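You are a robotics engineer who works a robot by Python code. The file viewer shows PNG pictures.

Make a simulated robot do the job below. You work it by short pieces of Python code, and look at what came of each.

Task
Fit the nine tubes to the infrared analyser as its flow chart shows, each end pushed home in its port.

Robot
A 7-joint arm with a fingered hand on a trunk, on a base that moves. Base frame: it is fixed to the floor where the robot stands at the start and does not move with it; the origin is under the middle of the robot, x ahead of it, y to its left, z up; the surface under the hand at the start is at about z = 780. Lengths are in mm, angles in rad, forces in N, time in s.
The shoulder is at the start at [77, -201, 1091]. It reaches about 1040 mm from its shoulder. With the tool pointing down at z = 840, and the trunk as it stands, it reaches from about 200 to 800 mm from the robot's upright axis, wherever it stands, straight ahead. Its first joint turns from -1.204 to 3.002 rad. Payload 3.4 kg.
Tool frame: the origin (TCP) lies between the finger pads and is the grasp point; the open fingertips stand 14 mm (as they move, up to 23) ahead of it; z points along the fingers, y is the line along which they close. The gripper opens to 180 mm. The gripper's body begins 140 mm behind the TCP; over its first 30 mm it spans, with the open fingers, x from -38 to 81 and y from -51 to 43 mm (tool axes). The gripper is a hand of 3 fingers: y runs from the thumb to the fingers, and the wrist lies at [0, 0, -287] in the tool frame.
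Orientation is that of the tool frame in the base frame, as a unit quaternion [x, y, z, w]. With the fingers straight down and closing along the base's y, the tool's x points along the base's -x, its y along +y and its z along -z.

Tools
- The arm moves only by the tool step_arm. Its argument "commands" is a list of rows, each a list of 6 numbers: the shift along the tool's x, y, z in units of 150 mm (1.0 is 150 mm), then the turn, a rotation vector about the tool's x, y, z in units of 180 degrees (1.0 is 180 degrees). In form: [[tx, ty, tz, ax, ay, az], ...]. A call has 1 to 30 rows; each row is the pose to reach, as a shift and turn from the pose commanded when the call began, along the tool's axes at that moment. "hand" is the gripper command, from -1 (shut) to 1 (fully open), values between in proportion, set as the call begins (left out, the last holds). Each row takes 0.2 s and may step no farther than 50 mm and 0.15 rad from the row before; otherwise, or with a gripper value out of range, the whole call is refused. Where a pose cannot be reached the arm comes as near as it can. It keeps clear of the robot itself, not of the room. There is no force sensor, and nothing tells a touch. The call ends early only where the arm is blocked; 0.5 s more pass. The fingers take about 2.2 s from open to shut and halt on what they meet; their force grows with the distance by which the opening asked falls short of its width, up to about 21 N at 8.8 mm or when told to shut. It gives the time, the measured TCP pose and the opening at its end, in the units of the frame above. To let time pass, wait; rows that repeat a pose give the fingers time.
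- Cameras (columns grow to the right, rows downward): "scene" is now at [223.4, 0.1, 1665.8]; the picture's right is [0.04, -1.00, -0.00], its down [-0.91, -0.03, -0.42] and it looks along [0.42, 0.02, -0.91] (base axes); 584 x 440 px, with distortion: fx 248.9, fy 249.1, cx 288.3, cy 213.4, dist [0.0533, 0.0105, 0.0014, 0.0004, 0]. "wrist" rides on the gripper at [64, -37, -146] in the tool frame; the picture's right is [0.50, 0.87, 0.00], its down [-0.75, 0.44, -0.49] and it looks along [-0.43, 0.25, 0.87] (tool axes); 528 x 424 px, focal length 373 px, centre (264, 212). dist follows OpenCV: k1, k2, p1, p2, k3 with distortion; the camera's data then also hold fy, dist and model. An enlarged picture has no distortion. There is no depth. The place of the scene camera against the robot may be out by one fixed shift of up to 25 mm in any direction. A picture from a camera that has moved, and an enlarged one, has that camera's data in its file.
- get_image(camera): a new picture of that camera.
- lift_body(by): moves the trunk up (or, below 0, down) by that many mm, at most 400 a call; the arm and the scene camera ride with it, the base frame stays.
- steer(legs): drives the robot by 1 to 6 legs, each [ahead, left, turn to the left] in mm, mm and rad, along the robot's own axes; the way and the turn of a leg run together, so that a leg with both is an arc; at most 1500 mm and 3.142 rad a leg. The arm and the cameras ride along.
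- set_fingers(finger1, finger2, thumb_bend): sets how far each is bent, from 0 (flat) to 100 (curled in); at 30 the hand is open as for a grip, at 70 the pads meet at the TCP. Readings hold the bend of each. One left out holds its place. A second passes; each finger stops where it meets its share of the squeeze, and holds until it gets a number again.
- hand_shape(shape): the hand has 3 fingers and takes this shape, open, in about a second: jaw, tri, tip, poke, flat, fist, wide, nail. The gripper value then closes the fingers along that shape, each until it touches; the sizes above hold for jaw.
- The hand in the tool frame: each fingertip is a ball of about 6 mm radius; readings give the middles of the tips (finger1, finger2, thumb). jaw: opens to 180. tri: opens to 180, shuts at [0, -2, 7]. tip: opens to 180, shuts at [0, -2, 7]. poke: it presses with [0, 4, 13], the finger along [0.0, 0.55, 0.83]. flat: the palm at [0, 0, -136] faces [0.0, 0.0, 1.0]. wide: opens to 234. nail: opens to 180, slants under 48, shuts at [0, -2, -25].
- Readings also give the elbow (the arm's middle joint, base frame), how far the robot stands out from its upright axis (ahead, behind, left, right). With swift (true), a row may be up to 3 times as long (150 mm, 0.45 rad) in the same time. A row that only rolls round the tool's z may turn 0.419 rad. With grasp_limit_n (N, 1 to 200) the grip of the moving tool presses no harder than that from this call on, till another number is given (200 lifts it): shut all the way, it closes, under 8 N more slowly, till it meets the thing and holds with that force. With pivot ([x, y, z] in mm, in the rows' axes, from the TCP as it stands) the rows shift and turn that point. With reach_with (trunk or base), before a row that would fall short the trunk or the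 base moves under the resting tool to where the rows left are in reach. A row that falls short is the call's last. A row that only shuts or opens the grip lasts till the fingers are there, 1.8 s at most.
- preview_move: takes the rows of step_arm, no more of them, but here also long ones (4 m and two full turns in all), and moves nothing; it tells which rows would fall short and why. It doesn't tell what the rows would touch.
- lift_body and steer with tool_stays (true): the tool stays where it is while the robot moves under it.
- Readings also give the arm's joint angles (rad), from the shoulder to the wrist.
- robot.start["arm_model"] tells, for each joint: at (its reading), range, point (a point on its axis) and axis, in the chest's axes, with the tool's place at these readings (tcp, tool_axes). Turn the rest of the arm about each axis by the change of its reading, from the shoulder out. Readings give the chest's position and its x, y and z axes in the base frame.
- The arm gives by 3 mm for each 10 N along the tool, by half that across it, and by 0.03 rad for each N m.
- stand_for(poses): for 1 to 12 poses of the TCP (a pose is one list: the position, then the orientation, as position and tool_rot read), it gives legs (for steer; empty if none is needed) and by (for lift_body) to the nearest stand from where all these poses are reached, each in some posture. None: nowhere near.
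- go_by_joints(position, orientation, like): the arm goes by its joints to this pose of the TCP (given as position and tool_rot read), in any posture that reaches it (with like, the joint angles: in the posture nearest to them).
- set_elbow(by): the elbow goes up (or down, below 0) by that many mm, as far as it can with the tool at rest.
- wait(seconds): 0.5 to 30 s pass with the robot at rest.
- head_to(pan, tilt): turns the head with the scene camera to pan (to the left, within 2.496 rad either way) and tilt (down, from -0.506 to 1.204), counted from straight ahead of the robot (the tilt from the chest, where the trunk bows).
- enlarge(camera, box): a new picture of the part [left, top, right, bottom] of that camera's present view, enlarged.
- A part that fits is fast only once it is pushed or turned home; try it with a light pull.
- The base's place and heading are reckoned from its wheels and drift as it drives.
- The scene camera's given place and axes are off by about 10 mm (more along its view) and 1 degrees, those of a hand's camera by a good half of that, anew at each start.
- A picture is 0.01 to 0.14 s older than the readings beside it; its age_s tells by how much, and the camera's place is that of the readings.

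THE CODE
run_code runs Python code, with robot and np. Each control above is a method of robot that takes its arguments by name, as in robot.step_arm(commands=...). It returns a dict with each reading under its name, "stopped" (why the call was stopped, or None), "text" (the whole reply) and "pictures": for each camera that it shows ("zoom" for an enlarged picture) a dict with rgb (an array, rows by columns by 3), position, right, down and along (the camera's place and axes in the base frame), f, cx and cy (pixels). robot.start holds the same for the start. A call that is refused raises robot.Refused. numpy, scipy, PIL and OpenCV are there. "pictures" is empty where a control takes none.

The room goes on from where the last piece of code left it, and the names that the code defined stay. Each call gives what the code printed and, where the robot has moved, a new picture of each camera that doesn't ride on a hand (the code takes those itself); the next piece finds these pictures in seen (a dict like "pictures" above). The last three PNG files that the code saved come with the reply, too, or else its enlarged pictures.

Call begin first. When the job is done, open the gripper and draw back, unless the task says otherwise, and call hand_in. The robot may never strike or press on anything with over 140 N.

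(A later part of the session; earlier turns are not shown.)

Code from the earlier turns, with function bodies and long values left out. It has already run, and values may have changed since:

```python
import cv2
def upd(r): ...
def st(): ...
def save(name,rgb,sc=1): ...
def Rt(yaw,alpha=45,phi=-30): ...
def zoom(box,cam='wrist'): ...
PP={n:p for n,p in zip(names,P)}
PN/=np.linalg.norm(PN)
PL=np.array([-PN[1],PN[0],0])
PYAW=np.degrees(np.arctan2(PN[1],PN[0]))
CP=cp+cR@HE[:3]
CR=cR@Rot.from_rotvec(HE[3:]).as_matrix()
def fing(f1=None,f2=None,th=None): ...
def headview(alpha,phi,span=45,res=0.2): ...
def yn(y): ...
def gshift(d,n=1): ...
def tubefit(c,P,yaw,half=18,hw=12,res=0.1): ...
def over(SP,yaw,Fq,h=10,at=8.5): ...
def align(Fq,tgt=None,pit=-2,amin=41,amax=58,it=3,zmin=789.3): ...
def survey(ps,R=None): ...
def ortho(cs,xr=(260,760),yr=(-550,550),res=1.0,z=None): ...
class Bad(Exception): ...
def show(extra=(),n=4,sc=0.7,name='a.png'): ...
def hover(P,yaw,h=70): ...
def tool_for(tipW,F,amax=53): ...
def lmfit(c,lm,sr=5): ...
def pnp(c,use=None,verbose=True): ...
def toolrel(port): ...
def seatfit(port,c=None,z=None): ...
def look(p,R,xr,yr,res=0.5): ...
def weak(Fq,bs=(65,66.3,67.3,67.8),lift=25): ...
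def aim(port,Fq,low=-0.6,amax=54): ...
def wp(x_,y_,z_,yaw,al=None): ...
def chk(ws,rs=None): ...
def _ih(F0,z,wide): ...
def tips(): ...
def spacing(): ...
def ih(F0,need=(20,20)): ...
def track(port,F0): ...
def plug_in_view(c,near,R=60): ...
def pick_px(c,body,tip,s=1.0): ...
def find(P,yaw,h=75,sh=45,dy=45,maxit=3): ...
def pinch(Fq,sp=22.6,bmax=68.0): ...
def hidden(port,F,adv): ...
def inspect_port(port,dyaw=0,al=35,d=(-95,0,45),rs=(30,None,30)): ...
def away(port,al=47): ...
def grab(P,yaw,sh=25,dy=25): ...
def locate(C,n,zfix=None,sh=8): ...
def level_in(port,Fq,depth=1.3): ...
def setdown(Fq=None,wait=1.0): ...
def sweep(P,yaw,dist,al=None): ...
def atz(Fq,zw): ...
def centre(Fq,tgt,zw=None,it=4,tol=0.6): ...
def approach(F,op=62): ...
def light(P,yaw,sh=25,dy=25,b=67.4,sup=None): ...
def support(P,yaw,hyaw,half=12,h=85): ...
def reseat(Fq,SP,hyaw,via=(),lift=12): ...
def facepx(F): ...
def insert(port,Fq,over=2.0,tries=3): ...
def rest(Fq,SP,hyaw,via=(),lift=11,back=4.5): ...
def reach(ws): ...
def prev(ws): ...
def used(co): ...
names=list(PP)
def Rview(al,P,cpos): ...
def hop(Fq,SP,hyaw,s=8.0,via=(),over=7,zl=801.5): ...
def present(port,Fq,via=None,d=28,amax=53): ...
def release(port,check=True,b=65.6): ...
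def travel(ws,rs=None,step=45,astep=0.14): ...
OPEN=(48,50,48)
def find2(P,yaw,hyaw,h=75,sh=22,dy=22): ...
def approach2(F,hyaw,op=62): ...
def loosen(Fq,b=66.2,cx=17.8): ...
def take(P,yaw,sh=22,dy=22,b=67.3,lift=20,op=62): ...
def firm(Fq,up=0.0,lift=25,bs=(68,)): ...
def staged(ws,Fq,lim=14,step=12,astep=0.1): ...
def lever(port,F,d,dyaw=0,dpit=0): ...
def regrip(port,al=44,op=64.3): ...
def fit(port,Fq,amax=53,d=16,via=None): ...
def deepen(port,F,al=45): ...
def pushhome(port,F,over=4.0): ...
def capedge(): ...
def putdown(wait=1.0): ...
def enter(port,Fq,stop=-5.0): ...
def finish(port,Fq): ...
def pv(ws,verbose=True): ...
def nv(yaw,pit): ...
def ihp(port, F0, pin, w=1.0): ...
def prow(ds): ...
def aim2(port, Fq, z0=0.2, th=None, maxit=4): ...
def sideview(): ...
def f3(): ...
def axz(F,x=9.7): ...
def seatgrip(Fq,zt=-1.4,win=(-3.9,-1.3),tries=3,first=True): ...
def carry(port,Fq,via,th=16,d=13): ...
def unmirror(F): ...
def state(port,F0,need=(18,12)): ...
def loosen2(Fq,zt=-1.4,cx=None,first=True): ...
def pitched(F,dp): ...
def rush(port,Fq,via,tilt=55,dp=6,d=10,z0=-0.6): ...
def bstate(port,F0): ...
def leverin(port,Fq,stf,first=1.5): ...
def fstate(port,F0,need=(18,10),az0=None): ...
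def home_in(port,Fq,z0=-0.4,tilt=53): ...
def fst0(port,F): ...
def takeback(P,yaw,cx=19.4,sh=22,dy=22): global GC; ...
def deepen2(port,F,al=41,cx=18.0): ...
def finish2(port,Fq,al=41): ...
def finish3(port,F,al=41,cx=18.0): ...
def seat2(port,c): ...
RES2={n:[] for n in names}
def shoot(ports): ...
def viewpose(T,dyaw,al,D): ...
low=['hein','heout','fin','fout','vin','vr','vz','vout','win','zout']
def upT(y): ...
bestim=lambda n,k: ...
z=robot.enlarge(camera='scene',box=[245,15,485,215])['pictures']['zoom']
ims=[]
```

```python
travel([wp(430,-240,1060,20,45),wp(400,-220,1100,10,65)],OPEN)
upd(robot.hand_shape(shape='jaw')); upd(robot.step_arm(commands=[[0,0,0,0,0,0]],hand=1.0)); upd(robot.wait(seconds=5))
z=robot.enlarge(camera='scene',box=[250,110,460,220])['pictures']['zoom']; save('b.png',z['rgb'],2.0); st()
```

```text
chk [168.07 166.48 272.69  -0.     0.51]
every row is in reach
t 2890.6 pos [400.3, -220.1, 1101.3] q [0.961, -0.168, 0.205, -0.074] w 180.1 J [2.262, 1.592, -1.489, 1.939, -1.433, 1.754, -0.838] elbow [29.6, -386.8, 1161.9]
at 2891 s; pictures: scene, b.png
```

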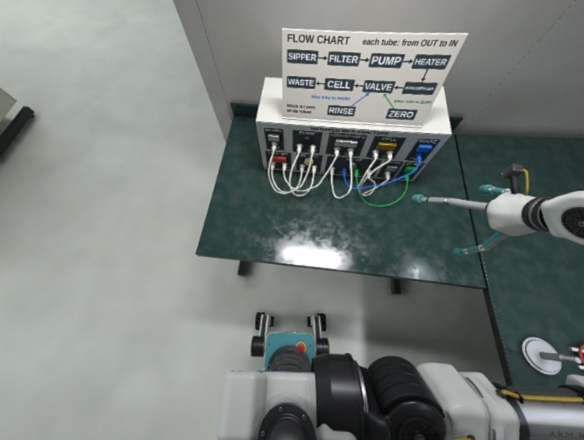

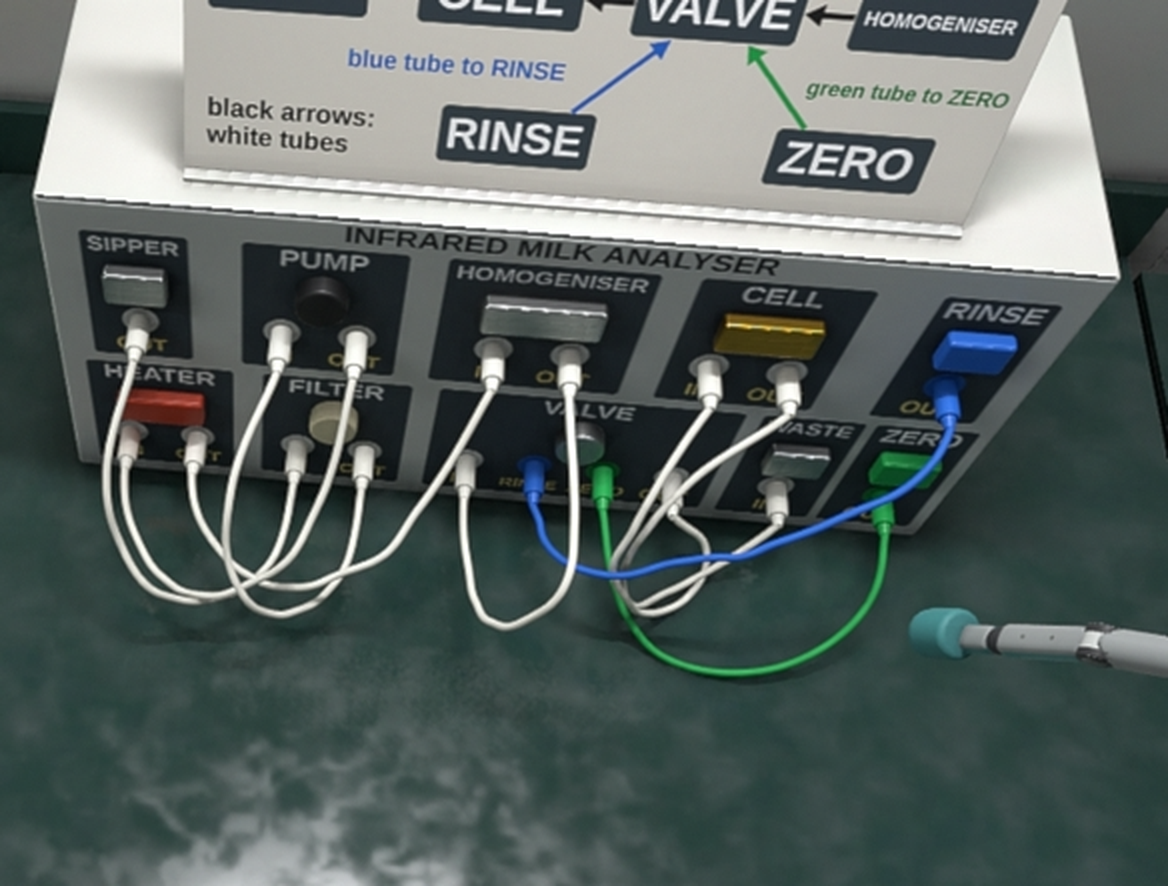

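Request:
hand_in()

```text
Handed in.
```

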